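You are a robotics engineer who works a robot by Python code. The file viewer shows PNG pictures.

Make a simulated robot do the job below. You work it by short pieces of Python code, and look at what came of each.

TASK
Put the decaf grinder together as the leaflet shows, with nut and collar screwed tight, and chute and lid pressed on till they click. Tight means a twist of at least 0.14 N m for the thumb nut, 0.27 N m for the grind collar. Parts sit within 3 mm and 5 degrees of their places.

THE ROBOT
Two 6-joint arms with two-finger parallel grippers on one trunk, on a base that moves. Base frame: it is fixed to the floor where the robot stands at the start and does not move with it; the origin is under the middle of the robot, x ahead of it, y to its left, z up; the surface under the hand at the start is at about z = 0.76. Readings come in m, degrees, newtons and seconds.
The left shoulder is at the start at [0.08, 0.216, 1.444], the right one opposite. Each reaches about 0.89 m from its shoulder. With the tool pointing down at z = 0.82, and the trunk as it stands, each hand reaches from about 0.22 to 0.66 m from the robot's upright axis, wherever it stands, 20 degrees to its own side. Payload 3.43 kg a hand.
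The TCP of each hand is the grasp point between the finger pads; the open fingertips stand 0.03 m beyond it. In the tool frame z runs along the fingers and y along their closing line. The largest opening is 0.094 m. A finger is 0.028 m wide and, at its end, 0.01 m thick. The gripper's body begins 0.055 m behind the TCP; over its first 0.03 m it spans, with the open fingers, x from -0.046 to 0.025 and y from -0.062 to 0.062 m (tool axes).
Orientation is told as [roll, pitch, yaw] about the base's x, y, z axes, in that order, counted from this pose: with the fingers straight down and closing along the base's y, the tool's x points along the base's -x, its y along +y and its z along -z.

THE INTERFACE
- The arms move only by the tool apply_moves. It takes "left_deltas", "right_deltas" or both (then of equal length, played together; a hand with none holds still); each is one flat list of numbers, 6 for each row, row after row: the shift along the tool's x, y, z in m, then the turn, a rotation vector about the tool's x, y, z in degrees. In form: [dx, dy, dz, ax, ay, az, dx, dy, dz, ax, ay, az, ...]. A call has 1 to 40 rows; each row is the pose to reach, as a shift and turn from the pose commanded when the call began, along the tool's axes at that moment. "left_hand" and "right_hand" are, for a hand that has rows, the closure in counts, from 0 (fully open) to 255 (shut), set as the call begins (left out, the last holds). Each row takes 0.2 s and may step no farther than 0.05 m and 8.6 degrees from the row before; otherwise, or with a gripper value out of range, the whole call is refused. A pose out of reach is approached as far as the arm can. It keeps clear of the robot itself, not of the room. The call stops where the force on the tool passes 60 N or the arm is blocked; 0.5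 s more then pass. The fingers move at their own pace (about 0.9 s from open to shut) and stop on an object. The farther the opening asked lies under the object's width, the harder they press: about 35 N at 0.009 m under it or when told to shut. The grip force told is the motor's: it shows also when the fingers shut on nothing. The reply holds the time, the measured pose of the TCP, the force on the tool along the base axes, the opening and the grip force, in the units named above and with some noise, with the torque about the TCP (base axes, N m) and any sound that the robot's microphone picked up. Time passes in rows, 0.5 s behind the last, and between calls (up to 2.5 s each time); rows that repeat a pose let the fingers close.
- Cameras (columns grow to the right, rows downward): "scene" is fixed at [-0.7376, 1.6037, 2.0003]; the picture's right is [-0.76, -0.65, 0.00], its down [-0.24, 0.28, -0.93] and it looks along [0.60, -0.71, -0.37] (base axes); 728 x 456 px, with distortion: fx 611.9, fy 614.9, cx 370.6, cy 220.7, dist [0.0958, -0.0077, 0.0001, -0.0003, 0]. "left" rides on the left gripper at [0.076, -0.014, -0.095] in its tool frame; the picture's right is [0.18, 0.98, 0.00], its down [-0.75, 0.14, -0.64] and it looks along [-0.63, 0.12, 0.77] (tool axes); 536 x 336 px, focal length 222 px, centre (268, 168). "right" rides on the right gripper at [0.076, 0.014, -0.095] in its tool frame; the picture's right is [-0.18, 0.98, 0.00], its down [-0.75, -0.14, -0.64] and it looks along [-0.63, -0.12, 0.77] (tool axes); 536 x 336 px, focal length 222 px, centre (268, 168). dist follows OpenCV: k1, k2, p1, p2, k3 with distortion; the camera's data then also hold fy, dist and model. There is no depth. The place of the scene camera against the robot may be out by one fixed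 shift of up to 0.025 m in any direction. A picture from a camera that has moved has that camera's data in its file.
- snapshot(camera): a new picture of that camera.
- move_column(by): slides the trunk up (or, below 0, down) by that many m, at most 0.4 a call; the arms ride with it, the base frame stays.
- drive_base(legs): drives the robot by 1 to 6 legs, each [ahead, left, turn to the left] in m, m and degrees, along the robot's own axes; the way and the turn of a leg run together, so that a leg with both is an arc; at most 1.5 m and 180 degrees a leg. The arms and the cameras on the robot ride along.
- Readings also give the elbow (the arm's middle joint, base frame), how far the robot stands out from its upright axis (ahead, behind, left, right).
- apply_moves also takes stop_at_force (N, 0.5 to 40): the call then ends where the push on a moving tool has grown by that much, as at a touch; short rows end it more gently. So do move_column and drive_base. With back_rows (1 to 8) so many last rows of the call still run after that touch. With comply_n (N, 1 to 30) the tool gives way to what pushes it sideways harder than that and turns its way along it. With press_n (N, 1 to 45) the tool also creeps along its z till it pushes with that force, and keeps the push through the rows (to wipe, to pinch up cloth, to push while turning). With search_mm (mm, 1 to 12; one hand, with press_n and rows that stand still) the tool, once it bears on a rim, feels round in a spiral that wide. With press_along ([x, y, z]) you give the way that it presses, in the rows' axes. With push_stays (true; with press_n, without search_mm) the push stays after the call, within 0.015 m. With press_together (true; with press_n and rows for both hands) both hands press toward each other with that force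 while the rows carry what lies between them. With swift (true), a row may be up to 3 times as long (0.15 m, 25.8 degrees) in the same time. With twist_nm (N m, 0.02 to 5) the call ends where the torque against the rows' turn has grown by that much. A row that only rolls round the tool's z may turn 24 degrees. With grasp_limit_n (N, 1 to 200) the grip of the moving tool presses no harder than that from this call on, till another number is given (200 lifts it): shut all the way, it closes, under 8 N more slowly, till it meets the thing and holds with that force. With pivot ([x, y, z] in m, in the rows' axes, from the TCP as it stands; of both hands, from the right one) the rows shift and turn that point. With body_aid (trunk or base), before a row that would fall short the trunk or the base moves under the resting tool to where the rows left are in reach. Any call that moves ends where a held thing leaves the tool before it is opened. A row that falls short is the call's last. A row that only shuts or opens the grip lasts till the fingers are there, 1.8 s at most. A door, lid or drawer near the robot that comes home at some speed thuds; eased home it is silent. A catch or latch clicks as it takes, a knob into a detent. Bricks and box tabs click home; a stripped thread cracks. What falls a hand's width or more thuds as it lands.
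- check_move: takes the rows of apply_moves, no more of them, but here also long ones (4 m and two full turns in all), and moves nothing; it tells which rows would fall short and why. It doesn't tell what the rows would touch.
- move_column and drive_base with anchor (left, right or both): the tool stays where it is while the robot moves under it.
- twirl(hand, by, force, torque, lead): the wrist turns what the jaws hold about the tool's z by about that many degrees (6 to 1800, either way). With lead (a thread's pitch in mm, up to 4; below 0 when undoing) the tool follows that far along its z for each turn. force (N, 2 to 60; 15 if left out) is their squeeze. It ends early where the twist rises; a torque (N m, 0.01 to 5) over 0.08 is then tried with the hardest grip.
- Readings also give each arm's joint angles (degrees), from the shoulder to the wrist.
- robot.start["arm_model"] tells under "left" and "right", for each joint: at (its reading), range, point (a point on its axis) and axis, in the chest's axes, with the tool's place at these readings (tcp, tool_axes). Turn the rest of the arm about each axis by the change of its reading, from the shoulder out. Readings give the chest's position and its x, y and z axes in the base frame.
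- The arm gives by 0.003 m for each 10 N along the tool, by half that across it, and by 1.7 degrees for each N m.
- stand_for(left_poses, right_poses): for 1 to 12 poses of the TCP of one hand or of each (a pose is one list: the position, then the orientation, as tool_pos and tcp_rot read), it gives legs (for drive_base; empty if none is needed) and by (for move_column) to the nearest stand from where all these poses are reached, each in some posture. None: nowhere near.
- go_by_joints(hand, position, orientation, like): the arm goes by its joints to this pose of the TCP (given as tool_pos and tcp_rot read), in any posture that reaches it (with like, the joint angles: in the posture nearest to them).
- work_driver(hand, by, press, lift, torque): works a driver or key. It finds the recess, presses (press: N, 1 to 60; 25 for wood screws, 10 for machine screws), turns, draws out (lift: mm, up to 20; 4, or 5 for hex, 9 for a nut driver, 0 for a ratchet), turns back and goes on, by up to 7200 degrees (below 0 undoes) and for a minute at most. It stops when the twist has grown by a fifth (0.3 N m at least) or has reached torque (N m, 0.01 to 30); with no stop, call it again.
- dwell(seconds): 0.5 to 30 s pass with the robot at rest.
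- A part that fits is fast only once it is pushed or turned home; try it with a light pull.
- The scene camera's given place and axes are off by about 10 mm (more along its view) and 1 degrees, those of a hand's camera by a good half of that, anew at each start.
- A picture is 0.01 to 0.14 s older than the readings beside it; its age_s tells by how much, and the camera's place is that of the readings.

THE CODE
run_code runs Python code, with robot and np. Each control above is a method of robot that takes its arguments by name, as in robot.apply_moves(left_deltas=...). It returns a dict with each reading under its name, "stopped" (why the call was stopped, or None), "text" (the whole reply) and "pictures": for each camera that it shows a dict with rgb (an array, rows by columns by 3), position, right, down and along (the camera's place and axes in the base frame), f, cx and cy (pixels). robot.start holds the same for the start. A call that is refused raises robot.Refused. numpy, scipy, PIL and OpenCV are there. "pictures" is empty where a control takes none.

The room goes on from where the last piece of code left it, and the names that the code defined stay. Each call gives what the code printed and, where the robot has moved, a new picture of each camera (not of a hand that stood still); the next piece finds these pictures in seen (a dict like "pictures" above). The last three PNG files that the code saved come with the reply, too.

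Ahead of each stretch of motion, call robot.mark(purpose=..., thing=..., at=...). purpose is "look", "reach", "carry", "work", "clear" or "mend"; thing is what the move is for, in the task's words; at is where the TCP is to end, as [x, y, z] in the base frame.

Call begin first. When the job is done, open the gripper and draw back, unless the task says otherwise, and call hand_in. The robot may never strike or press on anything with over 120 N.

Request:
begin()

```text
The code runs in /workdir/runs/start0.
t: 0.0
left_tool_pos: [0.4713, 0.4264, 1.0002]
left_tcp_rot: [-0.1, 0.0, 0.0]
left_contact_force: [0.3, 0.1, -0.4]
left_ft_torque: [0.02, -0.02, -0.01]
left_grip_width: 0.0941
left_gripper_force: 0.0
left_joint angles: [28.4, 16.7, 0.0, 97.8, 0.0, -114.5, -28.4]
left_elbow: [0.2034, 0.2839, 1.1061]
right_tool_pos: [0.5306, -0.033, 1.0001]
right_tcp_rot: [0.0, 0.0, 0.1]
right_contact_force: [0.6, 0.2, 0.1]
right_ft_torque: [-0.01, 0.0, -0.01]
right_grip_width: 0.0942
right_gripper_force: 0.0
right_joint angles: [-22.1, 23.2, 0.0, 87.9, 0.0, -111.1, 22.1]
right_elbow: [0.2435, -0.1516, 1.1243]
trunk travel left (down, up): [-0.775, 0.065]
robot x, y, heading: [0.0026, -0.0007, 0.0]
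stands out: [0.581, 0.332, 0.489, 0.307]
chest position: [-0.0004, 0.0006, 1.4443]
chest axes: [[1.0, 0.0, -0.0002], [0.0, 1.0, -0.0001], [0.0002, 0.0001, 1.0]]
at 0 s; pictures: scene, right, left
```

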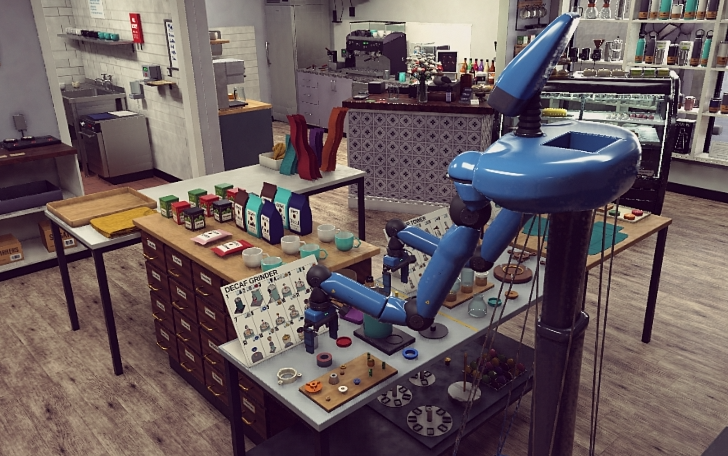

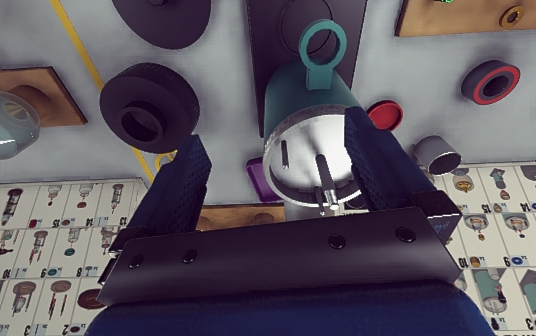

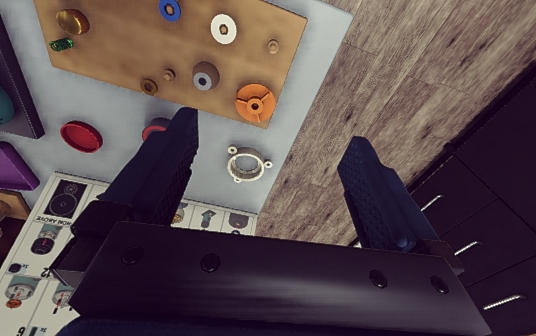

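```python
from PIL import Image
import cv2, json
print(robot.start.keys())
for k,v in robot.start['pictures'].items():
    print(k,{a:(b if a!='rgb' else b.shape) for a,b in v.items()})
print(robot.start['arm_model'])
def save(img,name,s=1,crop=None):
    im=Image.fromarray(np.array(img,dtype=np.uint8))
    if crop: im=im.crop(crop)
    im=im.resize((int(im.width*s),int(im.height*s)),Image.LANCZOS)
    im.save(name)
P=robot.start['pictures']
save(P['scene']['rgb'],'a.png',5,(210,230,460,430))
save(P['left']['rgb'],'b.png',2.5)
save(P['right']['rgb'],'c.png',2.5)
```

```text
dict_keys(['stopped', 'text', 't', 'left_tool_pos', 'left_tcp_rot', 'left_contact_force', 'left_ft_torque', 'left_grip_width', 'left_gripper_force', 'left_joint angles', 'left_elbow', 'right_tool_pos', 'right_tcp_rot', 'right_contact_force', 'right_ft_torque', 'right_grip_width', 'right_gripper_force', 'right_joint angles', 'right_elbow', 'trunk travel left (down, up)', 'robot x, y, heading', 'stands out', 'chest position', 'chest axes', 'pictures', 'arm_model'])
scene {'position': array([-0.7376,  1.6037,  2.0003]), 'right': array([-0.7631, -0.6463,  0.    ]), 'down': array([-0.2378,  0.2808, -0.9299]), 'along': array([ 0.601 , -0.7096, -0.3679]), 'f': 611.9, 'cx': 370.6, 'cy': 220.7, 'fy': 614.9, 'dist': array([ 0.0958, -0.0077,  0.0001, -0.0003,  0.    ]), 'model': 'radial', 'age_s': 0.092, 'rgb': (456, 728, 3)}
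right {'position': array([ 0.4554, -0.018 ,  1.0949]), 'right': array([1.843e-01, 9.829e-01, 6.000e-04]), 'down': array([ 0.7534, -0.1417,  0.6421]), 'along': array([ 0.6312, -0.1178, -0.7666]), 'f': 222.2, 'cx': 268.0, 'cy': 168.0, 'age_s': 0.103, 'rgb': (336, 536, 3)}
left {'position': array([0.3951, 0.4142, 1.0946]), 'right': array([-0.1844,  0.9828, -0.0022]), 'down': array([0.7529, 0.1427, 0.6424]), 'along': array([ 0.6317,  0.1169, -0.7663]), 'f': 222.2, 'cx': 268.0, 'cy': 168.0, 'age_s': 0.113, 'rgb': (336, 536, 3)}
{'left': {'at': [28.43, 16.65, 0.0, 97.84, 0.0, -114.49, -28.43], 'range': [[-107.0, 107.0], [-66.0, 124.0], [0.0, 0.0], [2.0, 147.0], [-164.0, 164.0], [-115.0, 115.0], [-172.0, 172.0]], 'point': [[0.0796, 0.2155, 0.1021], [0.0797, 0.2155, 0.0002], [0.1071, 0.2304, -0.1039], [0.2023, 0.2819, -0.3363], [0.2971, 0.3332, -0.3279], [0.4698, 0.4268, -0.2383], [0.4699, 0.4268, -0.3083]], 'axis': [[-0.0002, -0.0001, 1.0], [0.4761, -0.8794, 0.0], [0.0, 0.0, 0.0], [0.4761, -0.8794, 0.0], [-0.8001, -0.4333, -0.4149], [0.4762, -0.8794, 0.0], [-0.0003, -0.0002, 1.0]], 'slides': [False, False, False, False, False, False, False], 'tcp': [0.4699, 0.4268, -0.4433], 'tool_axes': [[-1.0, 0.0, -0.0003], [0.0, 1.0, 0.0002], [0.0003, 0.0002, -1.0]]}, 'right': {'at': [-22.12, 23.21, 0.0, 87.91, 0.0, -111.12, 22.12], 'range': [[-107.0, 107.0], [-66.0, 124.0], [0.0, 0.0], [2.0, 147.0], [-164.0, 164.0], [-115.0, 115.0], [-172.0, 172.0]], 'point': [[0.0796, -0.2158, 0.1021], [0.0797, -0.2158, 0.0002], [0.1194, -0.1996, -0.0997], [0.2435, -0.1491, -0.3183], [0.3437, -0.1084, -0.3162], [0.5303, -0.0326, -0.2383], [0.5303, -0.0326, -0.3083]], 'axis': [[0.0002, 0.0001, -1.0], [0.3765, -0.9264, 0.0], [0.0, 0.0, 0.0], [0.3765, -0.9264, 0.0], [0.8641, 0.3512, 0.3606], [0.3765, -0.9264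, 0.0001], [0.0003, 0.0001, -1.0]], 'slides': [False, False, False, False, False, False, False], 'tcp': [0.5304, -0.0326, -0.4433], 'tool_axes': [[-1.0, 0.0, -0.0003], [0.0, 1.0, 0.0001], [0.0003, 0.0001, -1.0]]}}
at 0 s; pictures: a.png, b.png, c.png
```

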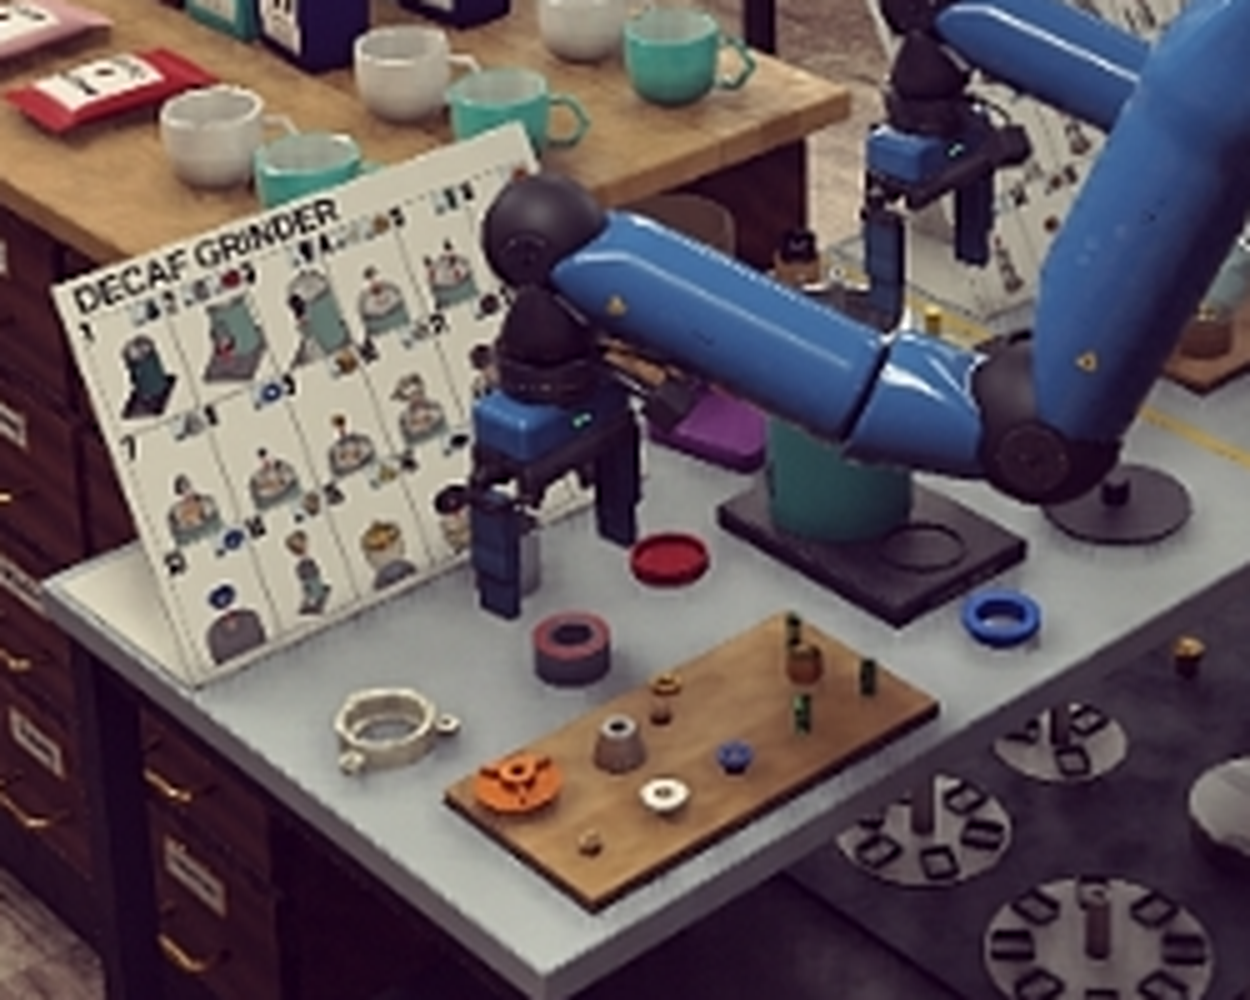

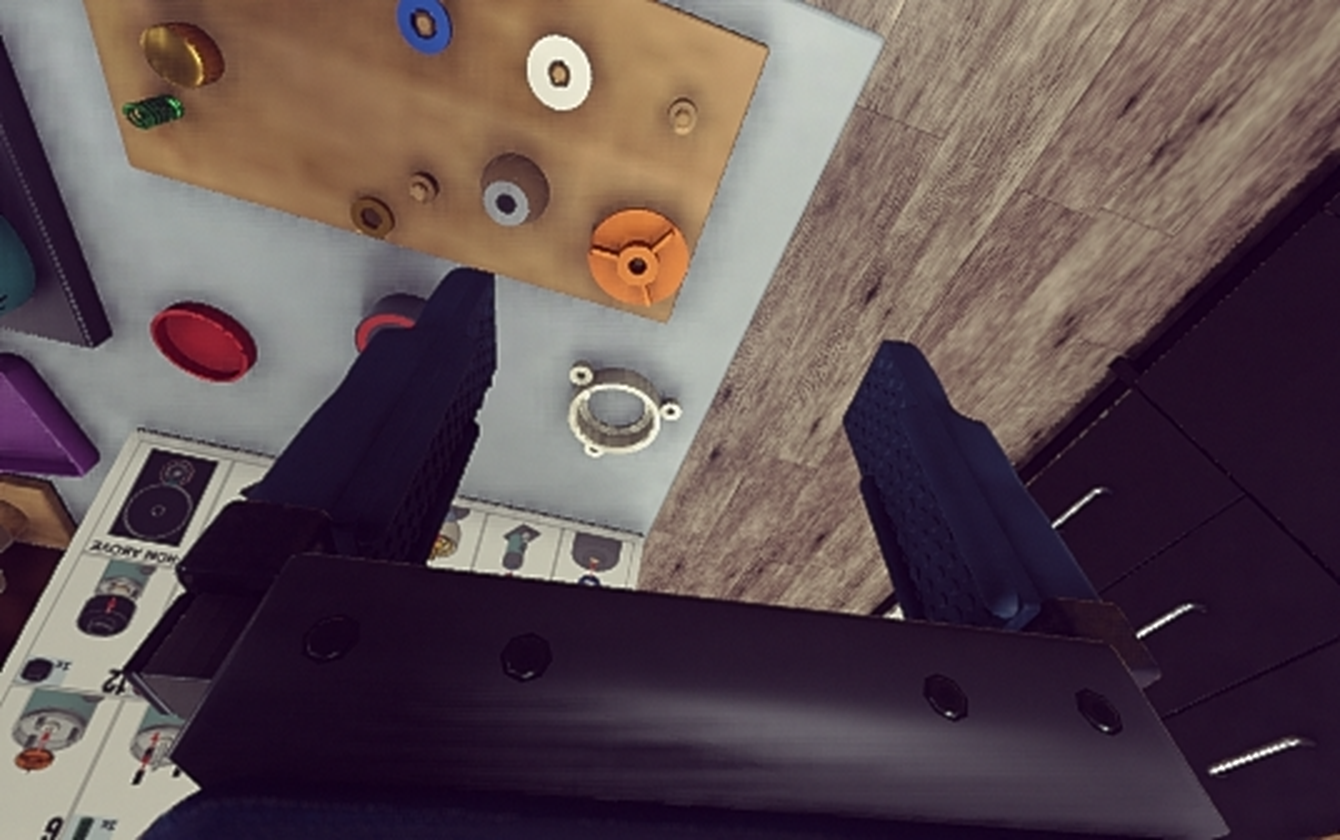

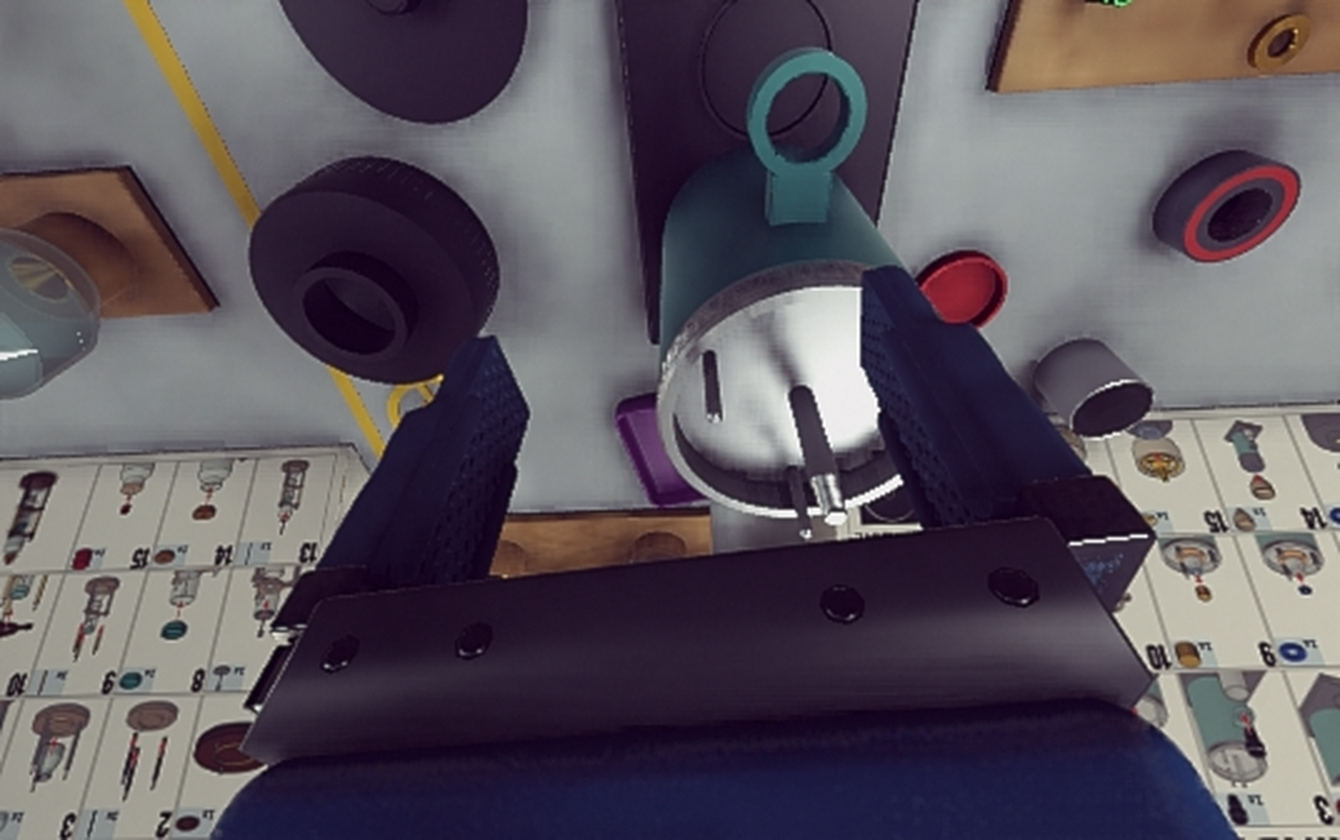

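```python
from scipy.spatial.transform import Rotation as Rot, Slerp
np.set_printoptions(precision=4,suppress=True,linewidth=150)
R0=np.diag([-1.,1,-1])
def rpy2R(r): return Rot.from_euler('xyz',r,degrees=True).as_matrix()@R0
def R2rpy(R): return Rot.from_matrix(R@R0.T).as_euler('xyz',degrees=True)
def ray(c,u,v):
    if 'dist' in c:
        K=np.array([[c['f'],0,c['cx']],[0,c.get('fy',c['f']),c['cy']],[0,0,1]])
        x,y=cv2.undistortPoints(np.array([[[u,v]]],dtype=float),K,np.array(c['dist']))[0,0]
    else:
        x=(u-c['cx'])/c['f']; y=(v-c['cy'])/c['f']
    d=x*np.array(c['right'])+y*np.array(c['down'])+np.array(c['along'])
    return np.array(c['position']),d/np.linalg.norm(d)
def onz(c,u,v,z):
    p,d=ray(c,u,v); return p+d*(z-p[2])/d[2]
def proj(c,X):
    X=np.atleast_2d(X)-np.array(c['position'])
    x=X@c['right']; y=X@c['down']; z=X@c['along']
    x=x/z;y=y/z
    if 'dist' in c:
        r2=x*x+y*y;k=c['dist'];s=1+k[0]*r2+k[1]*r2*r2
        x=x*s;y=y*s
    return np.stack([c['cx']+c['f']*x,c['cy']+c.get('fy',c['f'])*y],1)
def tri(obs):
    A=np.zeros((3,3));b=np.zeros(3)
    rs=[ray(*o) for o in obs]
    for p,d in rs:
        M=np.eye(3)-np.outer(d,d);A+=M;b+=M@p
    X=np.linalg.solve(A,b)
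    return X,[round(float(np.linalg.norm(np.cross(X-p,d))),4) for p,d in rs]
S,L,Rr=P['scene'],P['left'],P['right']
sc=lambda x,y:(S,210+x/5-0.5,230+y/5-0.5)
lc=lambda x,y:(L,x/2.5-0.5,y/2.5-0.5)
rc=lambda x,y:(Rr,x/2.5-0.5,y/2.5-0.5)
print('leaflet BL',tri([sc(195,688),lc(643,538)]), onz(*lc(643,538),.76), onz(*sc(195,688),.76))
print('leaflet BR',onz(*lc(137,430),.76))
print('red',tri([sc(670,553),lc(203,342),rc(962,290)]),tri([lc(203,342),rc(962,290)]))
print('board corner',tri([sc(785,612),lc(130,165),rc(990,90)]),tri([lc(130,165),rc(990,90)]))
print('washer',tri([sc(666,685),lc(372,217),rc(1279,43)]),tri([lc(372,217),rc(1279,43)]))
print('table corner',tri([sc(545,975),lc(885,38)]))
for n,(x,y) in dict(TL=(53,287),TR=(522,122)).items():
    p,d=ray(*sc(x,y))
    for z in (0.9,0.95,1.0,1.05): print(n,p+d*(z-p[2])/d[2])
```

```text
leaflet BL (array([0.8106, 0.4681, 0.7305]), [0.0283, 0.0283]) [0.8188 0.4656 0.76  ] [0.7318 0.5148 0.76  ]
leaflet BR [0.7594 0.0477 0.76  ]
red (array([0.6527, 0.1371, 0.7444]), [0.0282, 0.0197, 0.0123]) (array([0.6526, 0.1356, 0.7682]), [0.0013, 0.0013])
board corner (array([0.5363, 0.1357, 0.739 ]), [0.0255, 0.0211, 0.012]) (array([0.5381, 0.1338, 0.7665]), [0.0005, 0.0005])
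washer (array([0.5378, 0.269 , 0.7467]), [0.0272, 0.0187, 0.0156]) (array([0.5412, 0.2646, 0.7724]), [0.0001, 0.0001])
table corner (array([0.3982, 0.5312, 0.7132]), [0.0124, 0.0124])
TL [1.0564 0.3753 0.9   ]
TL [0.9749 0.4311 0.95  ]
TL [0.8934 0.4869 1.    ]
TL [0.8119 0.5428 1.05  ]
TR [ 0.9964 -0.0667  0.9   ]
TR [0.9176 0.0092 0.95  ]
TR [0.8388 0.0851 1.    ]
TR [0.76  0.161 1.05 ]
at 0 s; pictures: none, as the robot has not moved
```

```python
BL=onz(*lc(643,538),.76); BR=onz(*lc(137,430),.76)
e=(BR-BL)/np.linalg.norm(BR-BL)
p,d=ray(*lc(0,672)); t=((BR-p)@e)/(d@e); X=p+t*d; up=(X-BR)/np.linalg.norm(X-BR)
print(e,up,np.linalg.norm(BR-BL), X)
p,d=ray(*rc(1243,440)); print(tri([rc(1243,440),lc(518,545)]))
nL=np.cross(e,up); print(nL)

state={'last':robot.start}
cmd={h:(np.array(robot.start[h+'_tool_pos']),rpy2R(robot.start[h+'_tcp_rot'])) for h in('left','right')}
def meas(h,r=None):
    r=r or state['last']; return np.array(r[h+'_tool_pos']),rpy2R(r[h+'_tcp_rot'])
def rows_from(h,poses):
    p0,Rc=cmd[h]; out=[]
    for p,R in poses:
        out+=list(Rc.T@(np.array(p)-p0))+list(Rot.from_matrix(Rc.T@R).as_rotvec(degrees=True))
    return [float(x) for x in out]
def path(h,wps,v=0.04,w=7.5,n=None,blend=0.03,start=None):
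    """smooth path through waypoints [(p,R)], eased at both ends"""
    p0,Rc=start or cmd[h]
    ps=[np.array(p0,float)]+[np.array(a[0],float) for a in wps]; Rs=[Rc]+[a[1] for a in wps]
    seg=[max(np.linalg.norm(ps[i+1]-ps[i])/v,np.degrees(Rot.from_matrix(Rs[i].T@Rs[i+1]).magnitude())/w,1e-3) for i in range(len(wps))]
    T=np.concatenate([[0],np.cumsum(seg)]); N=600; tt=np.linspace(0,T[-1],N)
    pp=np.stack([np.interp(tt,T,[q[k] for q in ps]) for k in range(3)],1)
    sl=Slerp(T,Rot.from_matrix(Rs))
    if len(wps)>1 and blend>0:
        k=max(1,int(min(blend/v,min(seg)*0.8)/T[-1]*N))
        pad=np.vstack([2*pp[0]-pp[k:0:-1],pp,2*pp[-1]-pp[-2:-k-2:-1]])
        pp=np.stack([np.convolve(pad[:,j],np.ones(2*k+1)/(2*k+1),'valid') for j in range(3)],1)
    if n is None: n=max(2,int(np.ceil(T[-1]+1.5)))
    a=min(0.5,1.5/n); u=np.linspace(0,1,1001); vel=np.minimum(1,np.minimum(u,1-u)/a+1e-9); s=np.cumsum(vel); s=(s-s[0])/(s[-1]-s[0])
    ss=np.interp(np.arange(1,n+1)/n,u,s)*T[-1]; ss[-1]=T[-1]
    return [(np.array([np.interp(x,tt,pp[:,k]) for k in range(3)]),sl(min(x,T[-1])).as_matrix()) for x in ss]
def rep(r,hs=('left','right')):
    print('t',r['t'],'stopped:',r['stopped'])
    for h in hs:
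        print(' ',h,r[h+'_tool_pos'],r[h+'_tcp_rot'],'F',r[h+'_contact_force'],'T',r[h+'_ft_torque'],'w',r[h+'_grip_width'],'g',r[h+'_gripper_force'],'q',r[h+'_joint angles'])
    ex=[l for l in r['text'].split('\n') if not l.startswith(('left_','right_','t:','trunk travel','robot x','stands out','chest '))]
    if ex: print('  |',' | '.join(ex))
    if abs(r['chest position'][2]-state.get('cz',1.4443))>0.003: print('  chest',r['chest position'])
    state['cz']=r['chest position'][2]
def run(left=None,right=None,quiet=False,**kw):
    pl={'left':left,'right':right}; hs=[h for h in pl if pl[h] is not None]
    n=max(len(pl[h]) for h in hs); args={}
    for h in hs:
        pl[h]=list(pl[h])+[pl[h][-1]]*(n-len(pl[h])); args[h+'_deltas']=rows_from(h,pl[h])
    r=robot.apply_moves(**args,**kw); state['last']=r
    for h in hs:
        m=meas(h)
        if r['stopped'] or any(k in kw for k in('press_n','comply_n')) or np.linalg.norm(m[0]-pl[h][-1][0])>0.006: cmd[h]=m
        else: cmd[h]=(np.array(pl[h][-1][0],float),pl[h][-1][1])
    if not quiet: rep(r,hs)
    return r
def go(h,wps,grip=None,v=0.04,w=7.5,n=None,blend=0.03,**kw):
    if grip is not None: kw[h+'_hand']=int(grip)
    return run(**{h:path(h,wps,v,w,n,blend)},**kw)
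def check(h,wps):
    r=robot.check_move(**{h+'_deltas':rows_from(h,wps)}); print(r['text']); return r
CAM={}
for h in('left','right'):
    c=P[h];p,R=meas(h)
    CAM[h]=(R.T@(c['position']-p),R.T@np.stack([c['right'],c['down'],c['along']],1)); print(CAM[h])
def camat(h,p,R):
    t,M=CAM[h];A=R@M
    return dict(position=p+R@t,right=A[:,0],down=A[:,1],along=A[:,2],f=222.2,cx=268.,cy=168.)
def pose_for_cam(h,pos,along,right):
    a=np.array(along,float);a/=np.linalg.norm(a);r=np.array(right,float);r-=a*(r@a);r/=np.linalg.norm(r)
    A=np.stack([r,np.cross(a,r),a],1);t,M=CAM[h];R=A@M.T
    return np.array(pos)-R@t,R
```

```text
[-0.1409 -0.99    0.    ] [ 0.4774 -0.0679  0.8761] 0.42213025365058554 [0.8446 0.0355 0.9164]
(array([0.8108, 0.3538, 0.7864]), [0.0031, 0.0031])
[-0.8673  0.1234  0.4822]
(array([ 0.0762, -0.0124, -0.0944]), array([[ 0.1844, -0.7529, -0.6317],
       [ 0.9828,  0.1416,  0.1182],
       [ 0.0005, -0.6426,  0.7661]]))
(array([ 0.0752,  0.0151, -0.0948]), array([[-0.186 , -0.7532, -0.631 ],
       [ 0.9826, -0.143 , -0.1189],
       [-0.0006, -0.6421,  0.7666]]))
at 0 s; pictures: none, as the robot has not moved
```

```python
for h,s in(('left',-1),('right',1)): CAM[h]=(np.array([0.076,0.014*s,-0.095]),CAM[h][1])
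def leafview(t,d,s=0.211,off=25):
    pos=BL+s*e+t*up+d*nL
    al=-nL*np.cos(np.radians(off))+up*np.sin(np.radians(off))
    return pose_for_cam('left',pos,al,-e)
for t in (0.215,0.13,0.05):
    p,R=leafview(t,0.215); print(p,R2rpy(R)); 
    tips=[p+R@np.array([a,b,0.03]) for a in(-.014,.014) for b in(-.057,.057)]
    print(min((q-BL)@nL for q in tips))
r=check('left',[leafview(0.215,0.215),leafview(0.13,0.215),leafview(0.05,0.215)])
```

```text
[0.8261 0.2512 1.042 ] [ 10.9037 -45.1604 -23.2627]
0.06801153487964232
[0.7855 0.257  0.9675] [ 10.9037 -45.1604 -23.2627]
0.06801153487964229
[0.7473 0.2624 0.8975] [ 10.9037 -45.1604 -23.2627]
0.06801153487964232
every row is in reach
at 0 s; pictures: scene
```

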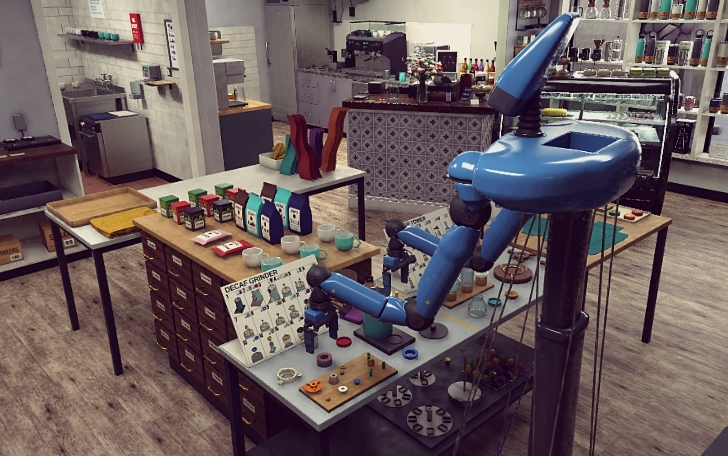

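```python
V={}
def snap(cam,name=None,n=4):
    cs=[]
    for i in range(n):
        r=robot.snapshot(camera=cam); cs.append(r['pictures'][cam])
    c=dict(cs[-1]); c['rgb']=np.mean([x['rgb'].astype(float) for x in cs],0)
    for k in('position','right','down','along'): c[k]=np.mean([x[k] for x in cs],0)
    c['sd']=np.std([x['position'] for x in cs],0)
    if name: V[name]=c
    return c
for cam in('scene','left','right'):
    c=snap(cam,cam+'0',4); print(c['position'],c['sd'])
print(robot.snapshot(camera='left')['text'])
def rect(c,O,ex,ey,x0,x1,y0,y1,res,name=None,gam=1.0):
    xs=np.arange(x0,x1,res); ys=np.arange(y1,y0,-res)
    X=O+xs[None,:,None]*ex+ys[:,None,None]*ey
    uv=proj(c,X.reshape(-1,3)).reshape(len(ys),len(xs),2).astype(np.float32)
    im=cv2.remap(c['rgb'].astype(np.float32),uv[...,0],uv[...,1],cv2.INTER_CUBIC)
    im=(255*(np.clip(im,0,255)/255)**gam).astype(np.uint8)
    if name: Image.fromarray(im).save(name)
    return im
tp=leafview(0.215,0.2)
robot.mark(purpose='look',thing='decaf grinder leaflet',at=[float(x) for x in tp[0]])
r=go('left',[tp])
c=snap('left','leaf1',6)
rect(c,BL,e,up,-0.01,0.22,0.12,0.3,0.0002,'a.png');rect(c,BL,e,up,0.2,0.43,0.12,0.3,0.0002,'b.png')
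```

```text
[-0.7376  1.6037  2.0003] [0. 0. 0.]
[0.3951 0.4142 1.0946] [0. 0. 0.]
[ 0.4554 -0.018   1.0949] [0. 0. 0.]
taken
t 2.9 stopped: None
  left [0.8368, 0.2495, 1.0352] [10.7, -45.1, -23.1] F [0.3, 0.0, 0.4] T [-0.02, 0.01, 0.01] w 0.0941 g 0.0 q [5.0, 49.2, 0.0, 37.2, 14.1, -42.0, -30.3]
  | left joints allow a turn about the tool's z of: [140.0, -200.0]
at 3 s; pictures: scene, left, a.png, b.png
```

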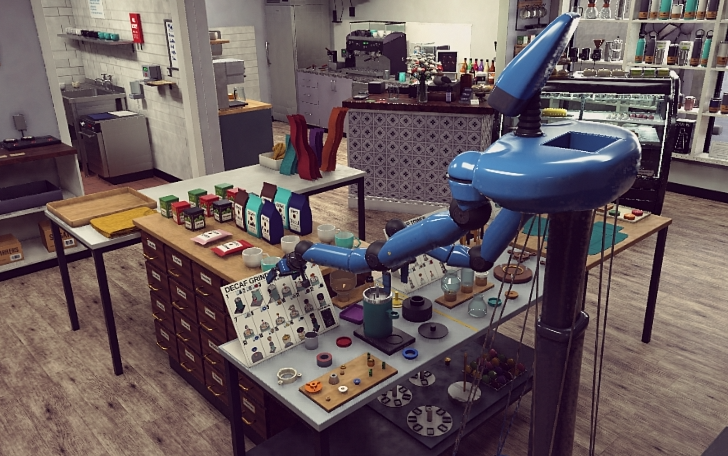

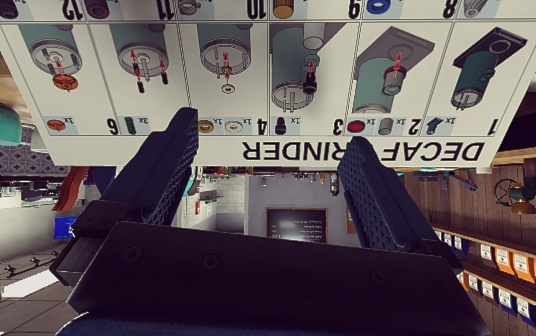

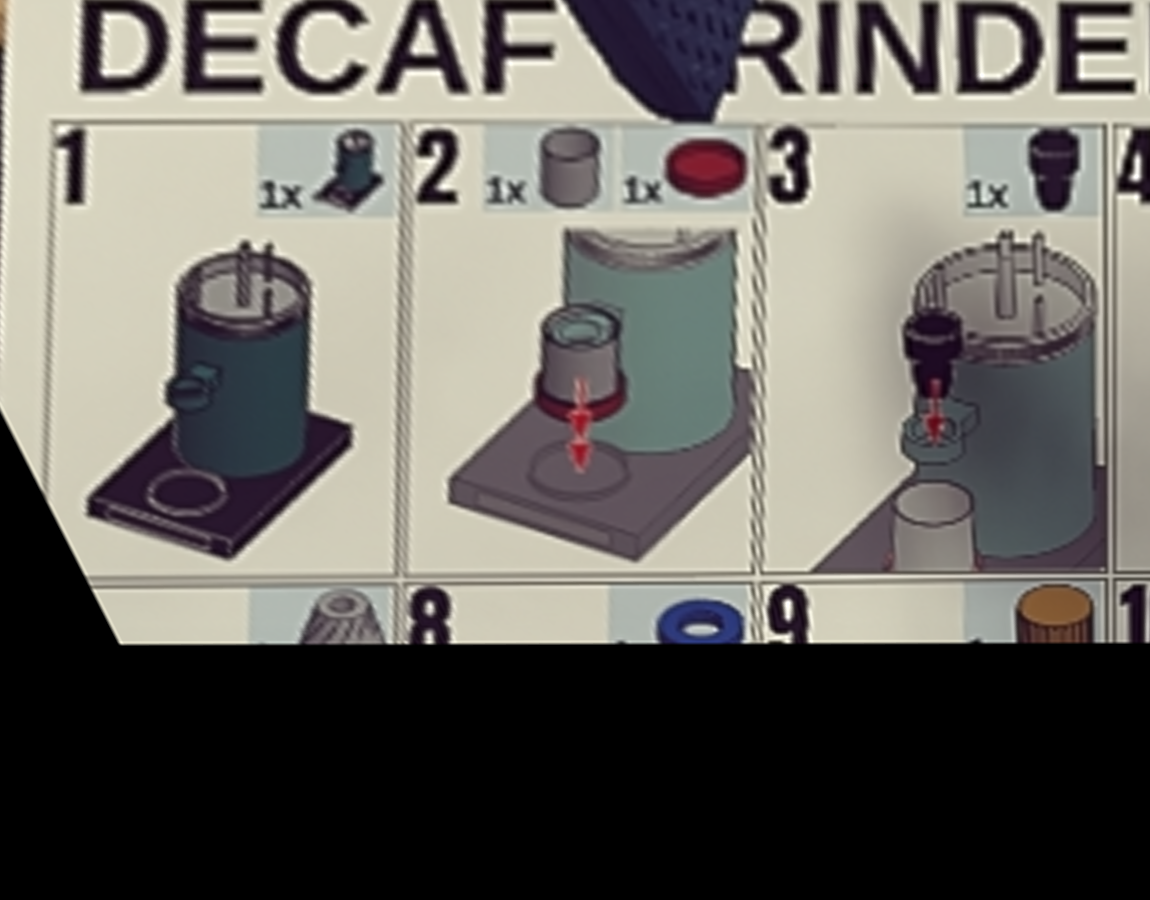

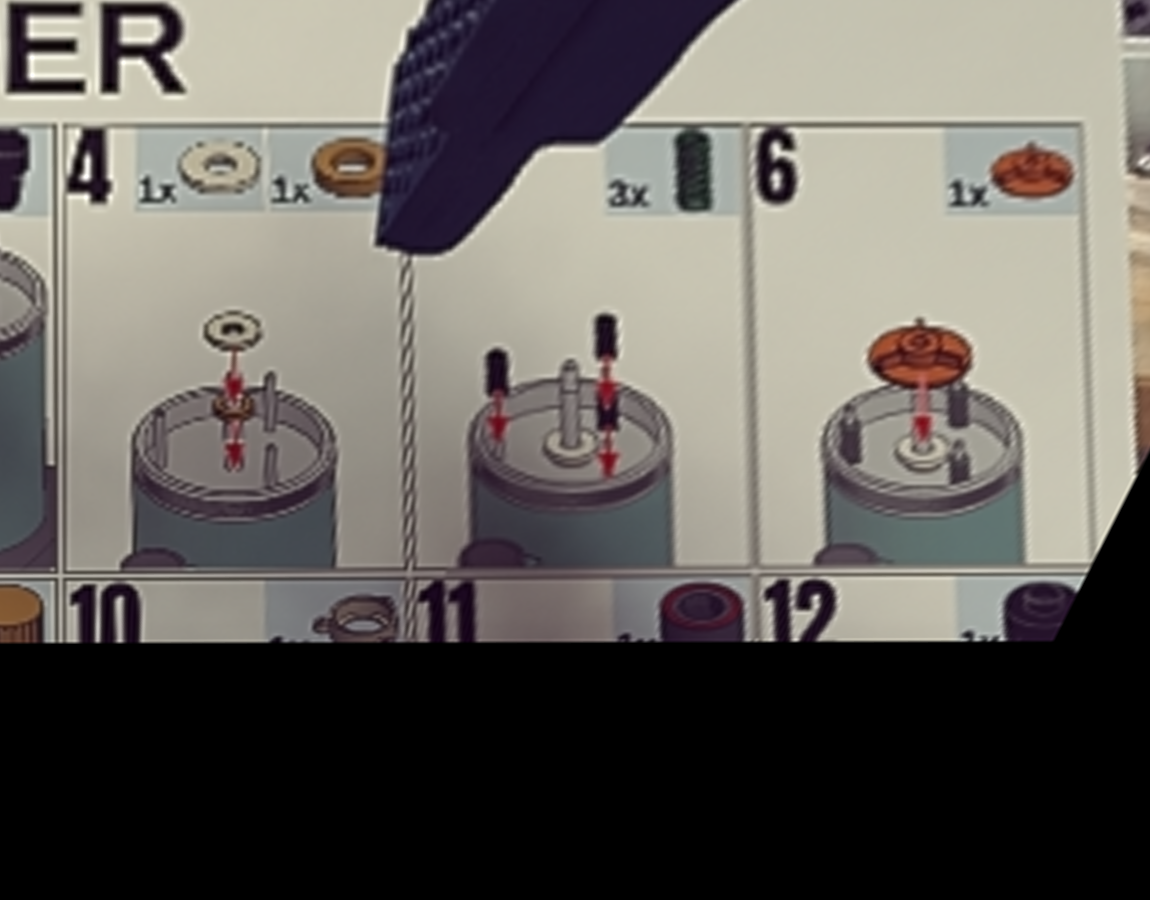

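```python
c=snap('scene','scene1',6)
save(c['rgb'],'c.png',6,(270,260,480,420))
tp=leafview(0.128,0.2)
robot.mark(purpose='look',thing='decaf grinder leaflet',at=[float(x) for x in tp[0]])
r=go('left',[tp])
c=snap('left','leaf2',6)
rect(c,BL,e,up,-0.01,0.22,0.075,0.2,0.00017,'a.png');rect(c,BL,e,up,0.2,0.43,0.075,0.2,0.00017,'b.png')
```

```text
t 4.8 stopped: None
  left [0.795, 0.2552, 0.9608] [10.8, -45.1, -23.1] F [0.1, -0.5, -0.3] T [0.0, -0.03, 0.0] w 0.0941 g 0.1 q [6.1, 40.9, 0.0, 39.3, 17.4, -36.3, -34.7]
  | left joints allow a turn about the tool's z of: [130.0, -200.0]
at 5 s; pictures: scene, left, c.png, a.png, b.png
```

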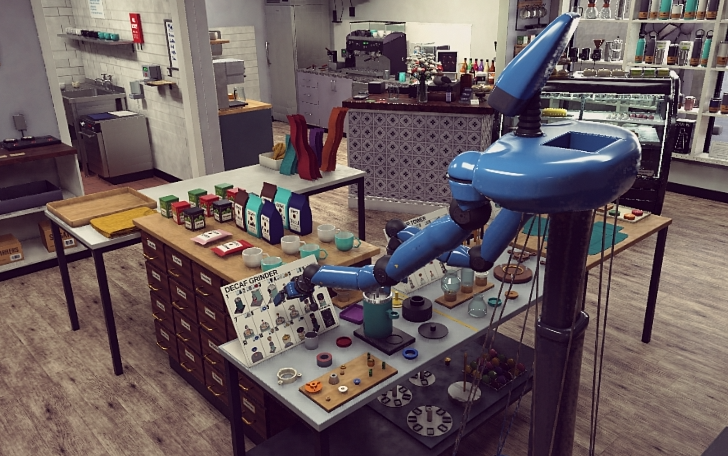

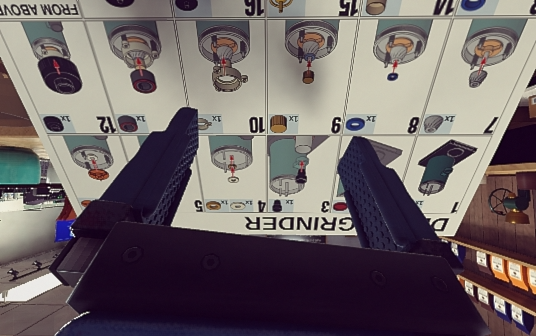

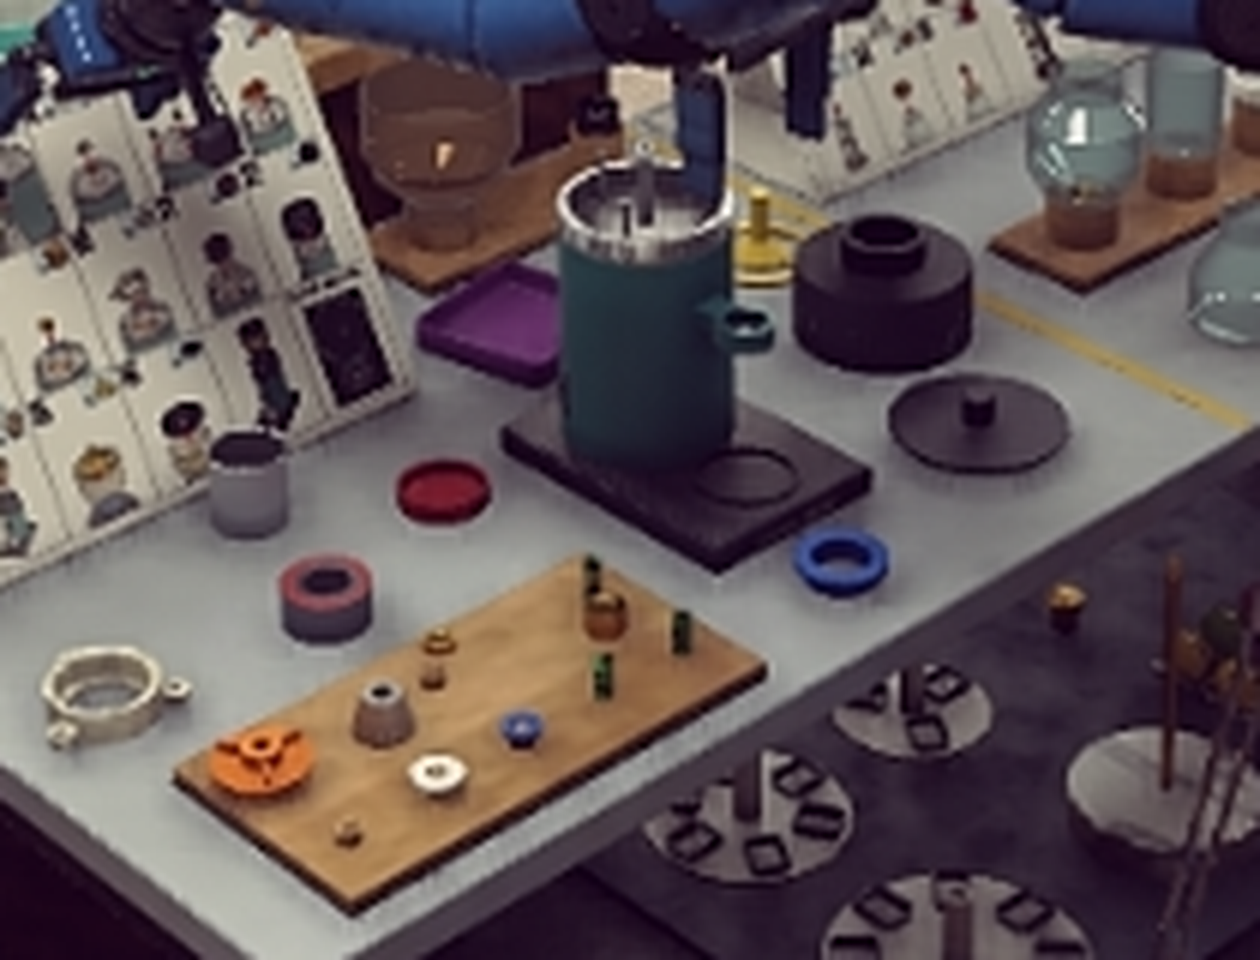

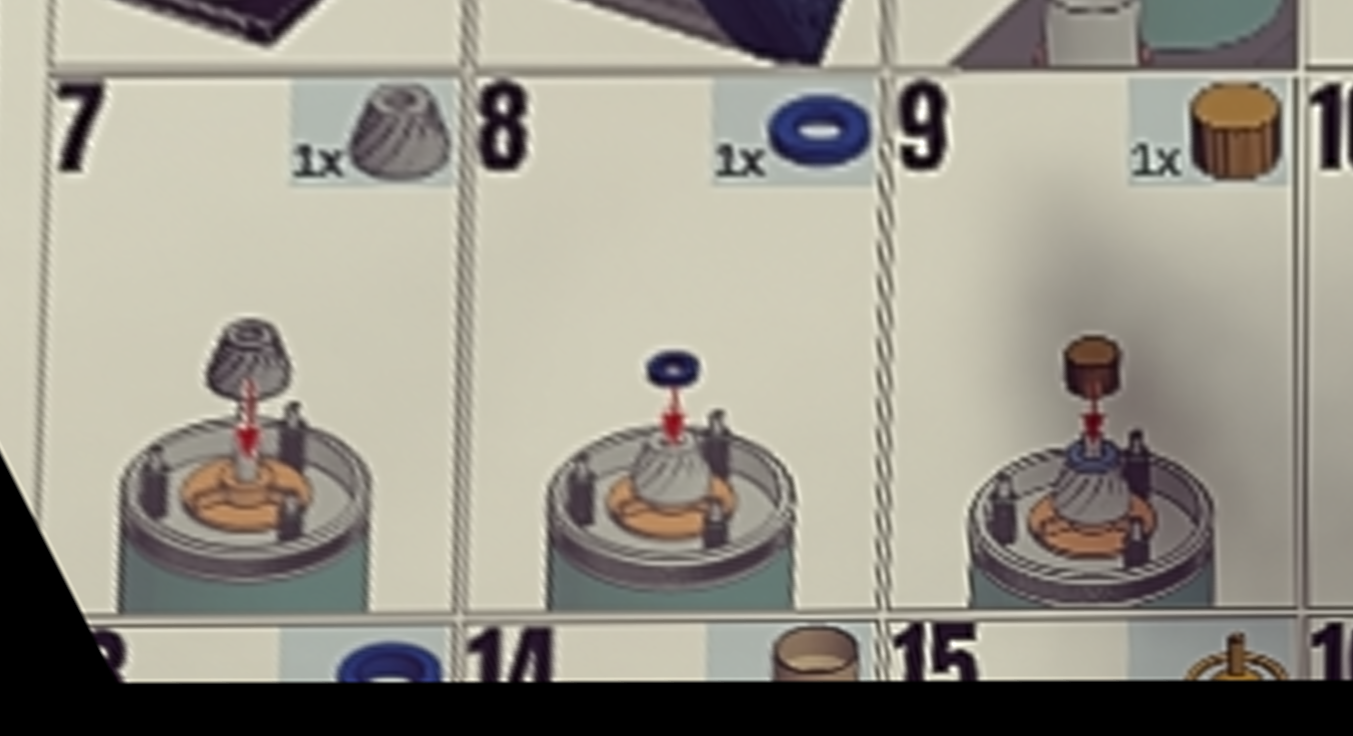

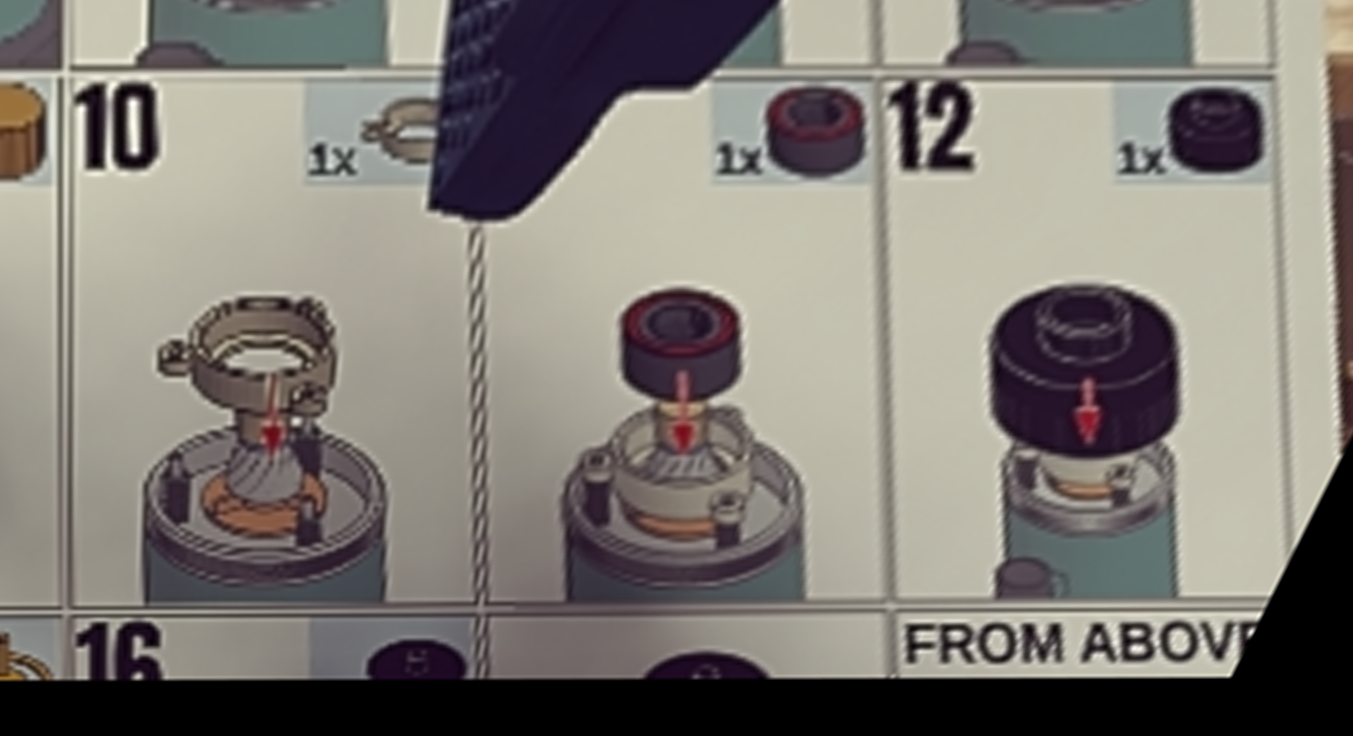

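```python
tp=leafview(0.042,0.2)
robot.mark(purpose='look',thing='decaf grinder leaflet',at=[float(x) for x in tp[0]])
r=go('left',[tp],stop_at_force=None) if False else go('left',[tp])
c=snap('left','leaf3',6)
rect(c,BL,e,up,-0.01,0.22,-0.01,0.11,0.00017,'a.png');rect(c,BL,e,up,0.2,0.43,-0.01,0.11,0.00017,'b.png',0.7)
```

```text
t 6.1 stopped: None
  left [0.7546, 0.2616, 0.8834] [10.8, -45.1, -23.1] F [-0.1, 0.9, 0.1] T [-0.02, -0.01, 0.02] w 0.0941 g 0.1 q [7.3, 38.2, 0.0, 29.4, 26.8, -24.9, -45.9]
  | left joints allow a turn about the tool's z of: [120.0, -220.0]
at 6 s; pictures: scene, left, a.png, b.png
```

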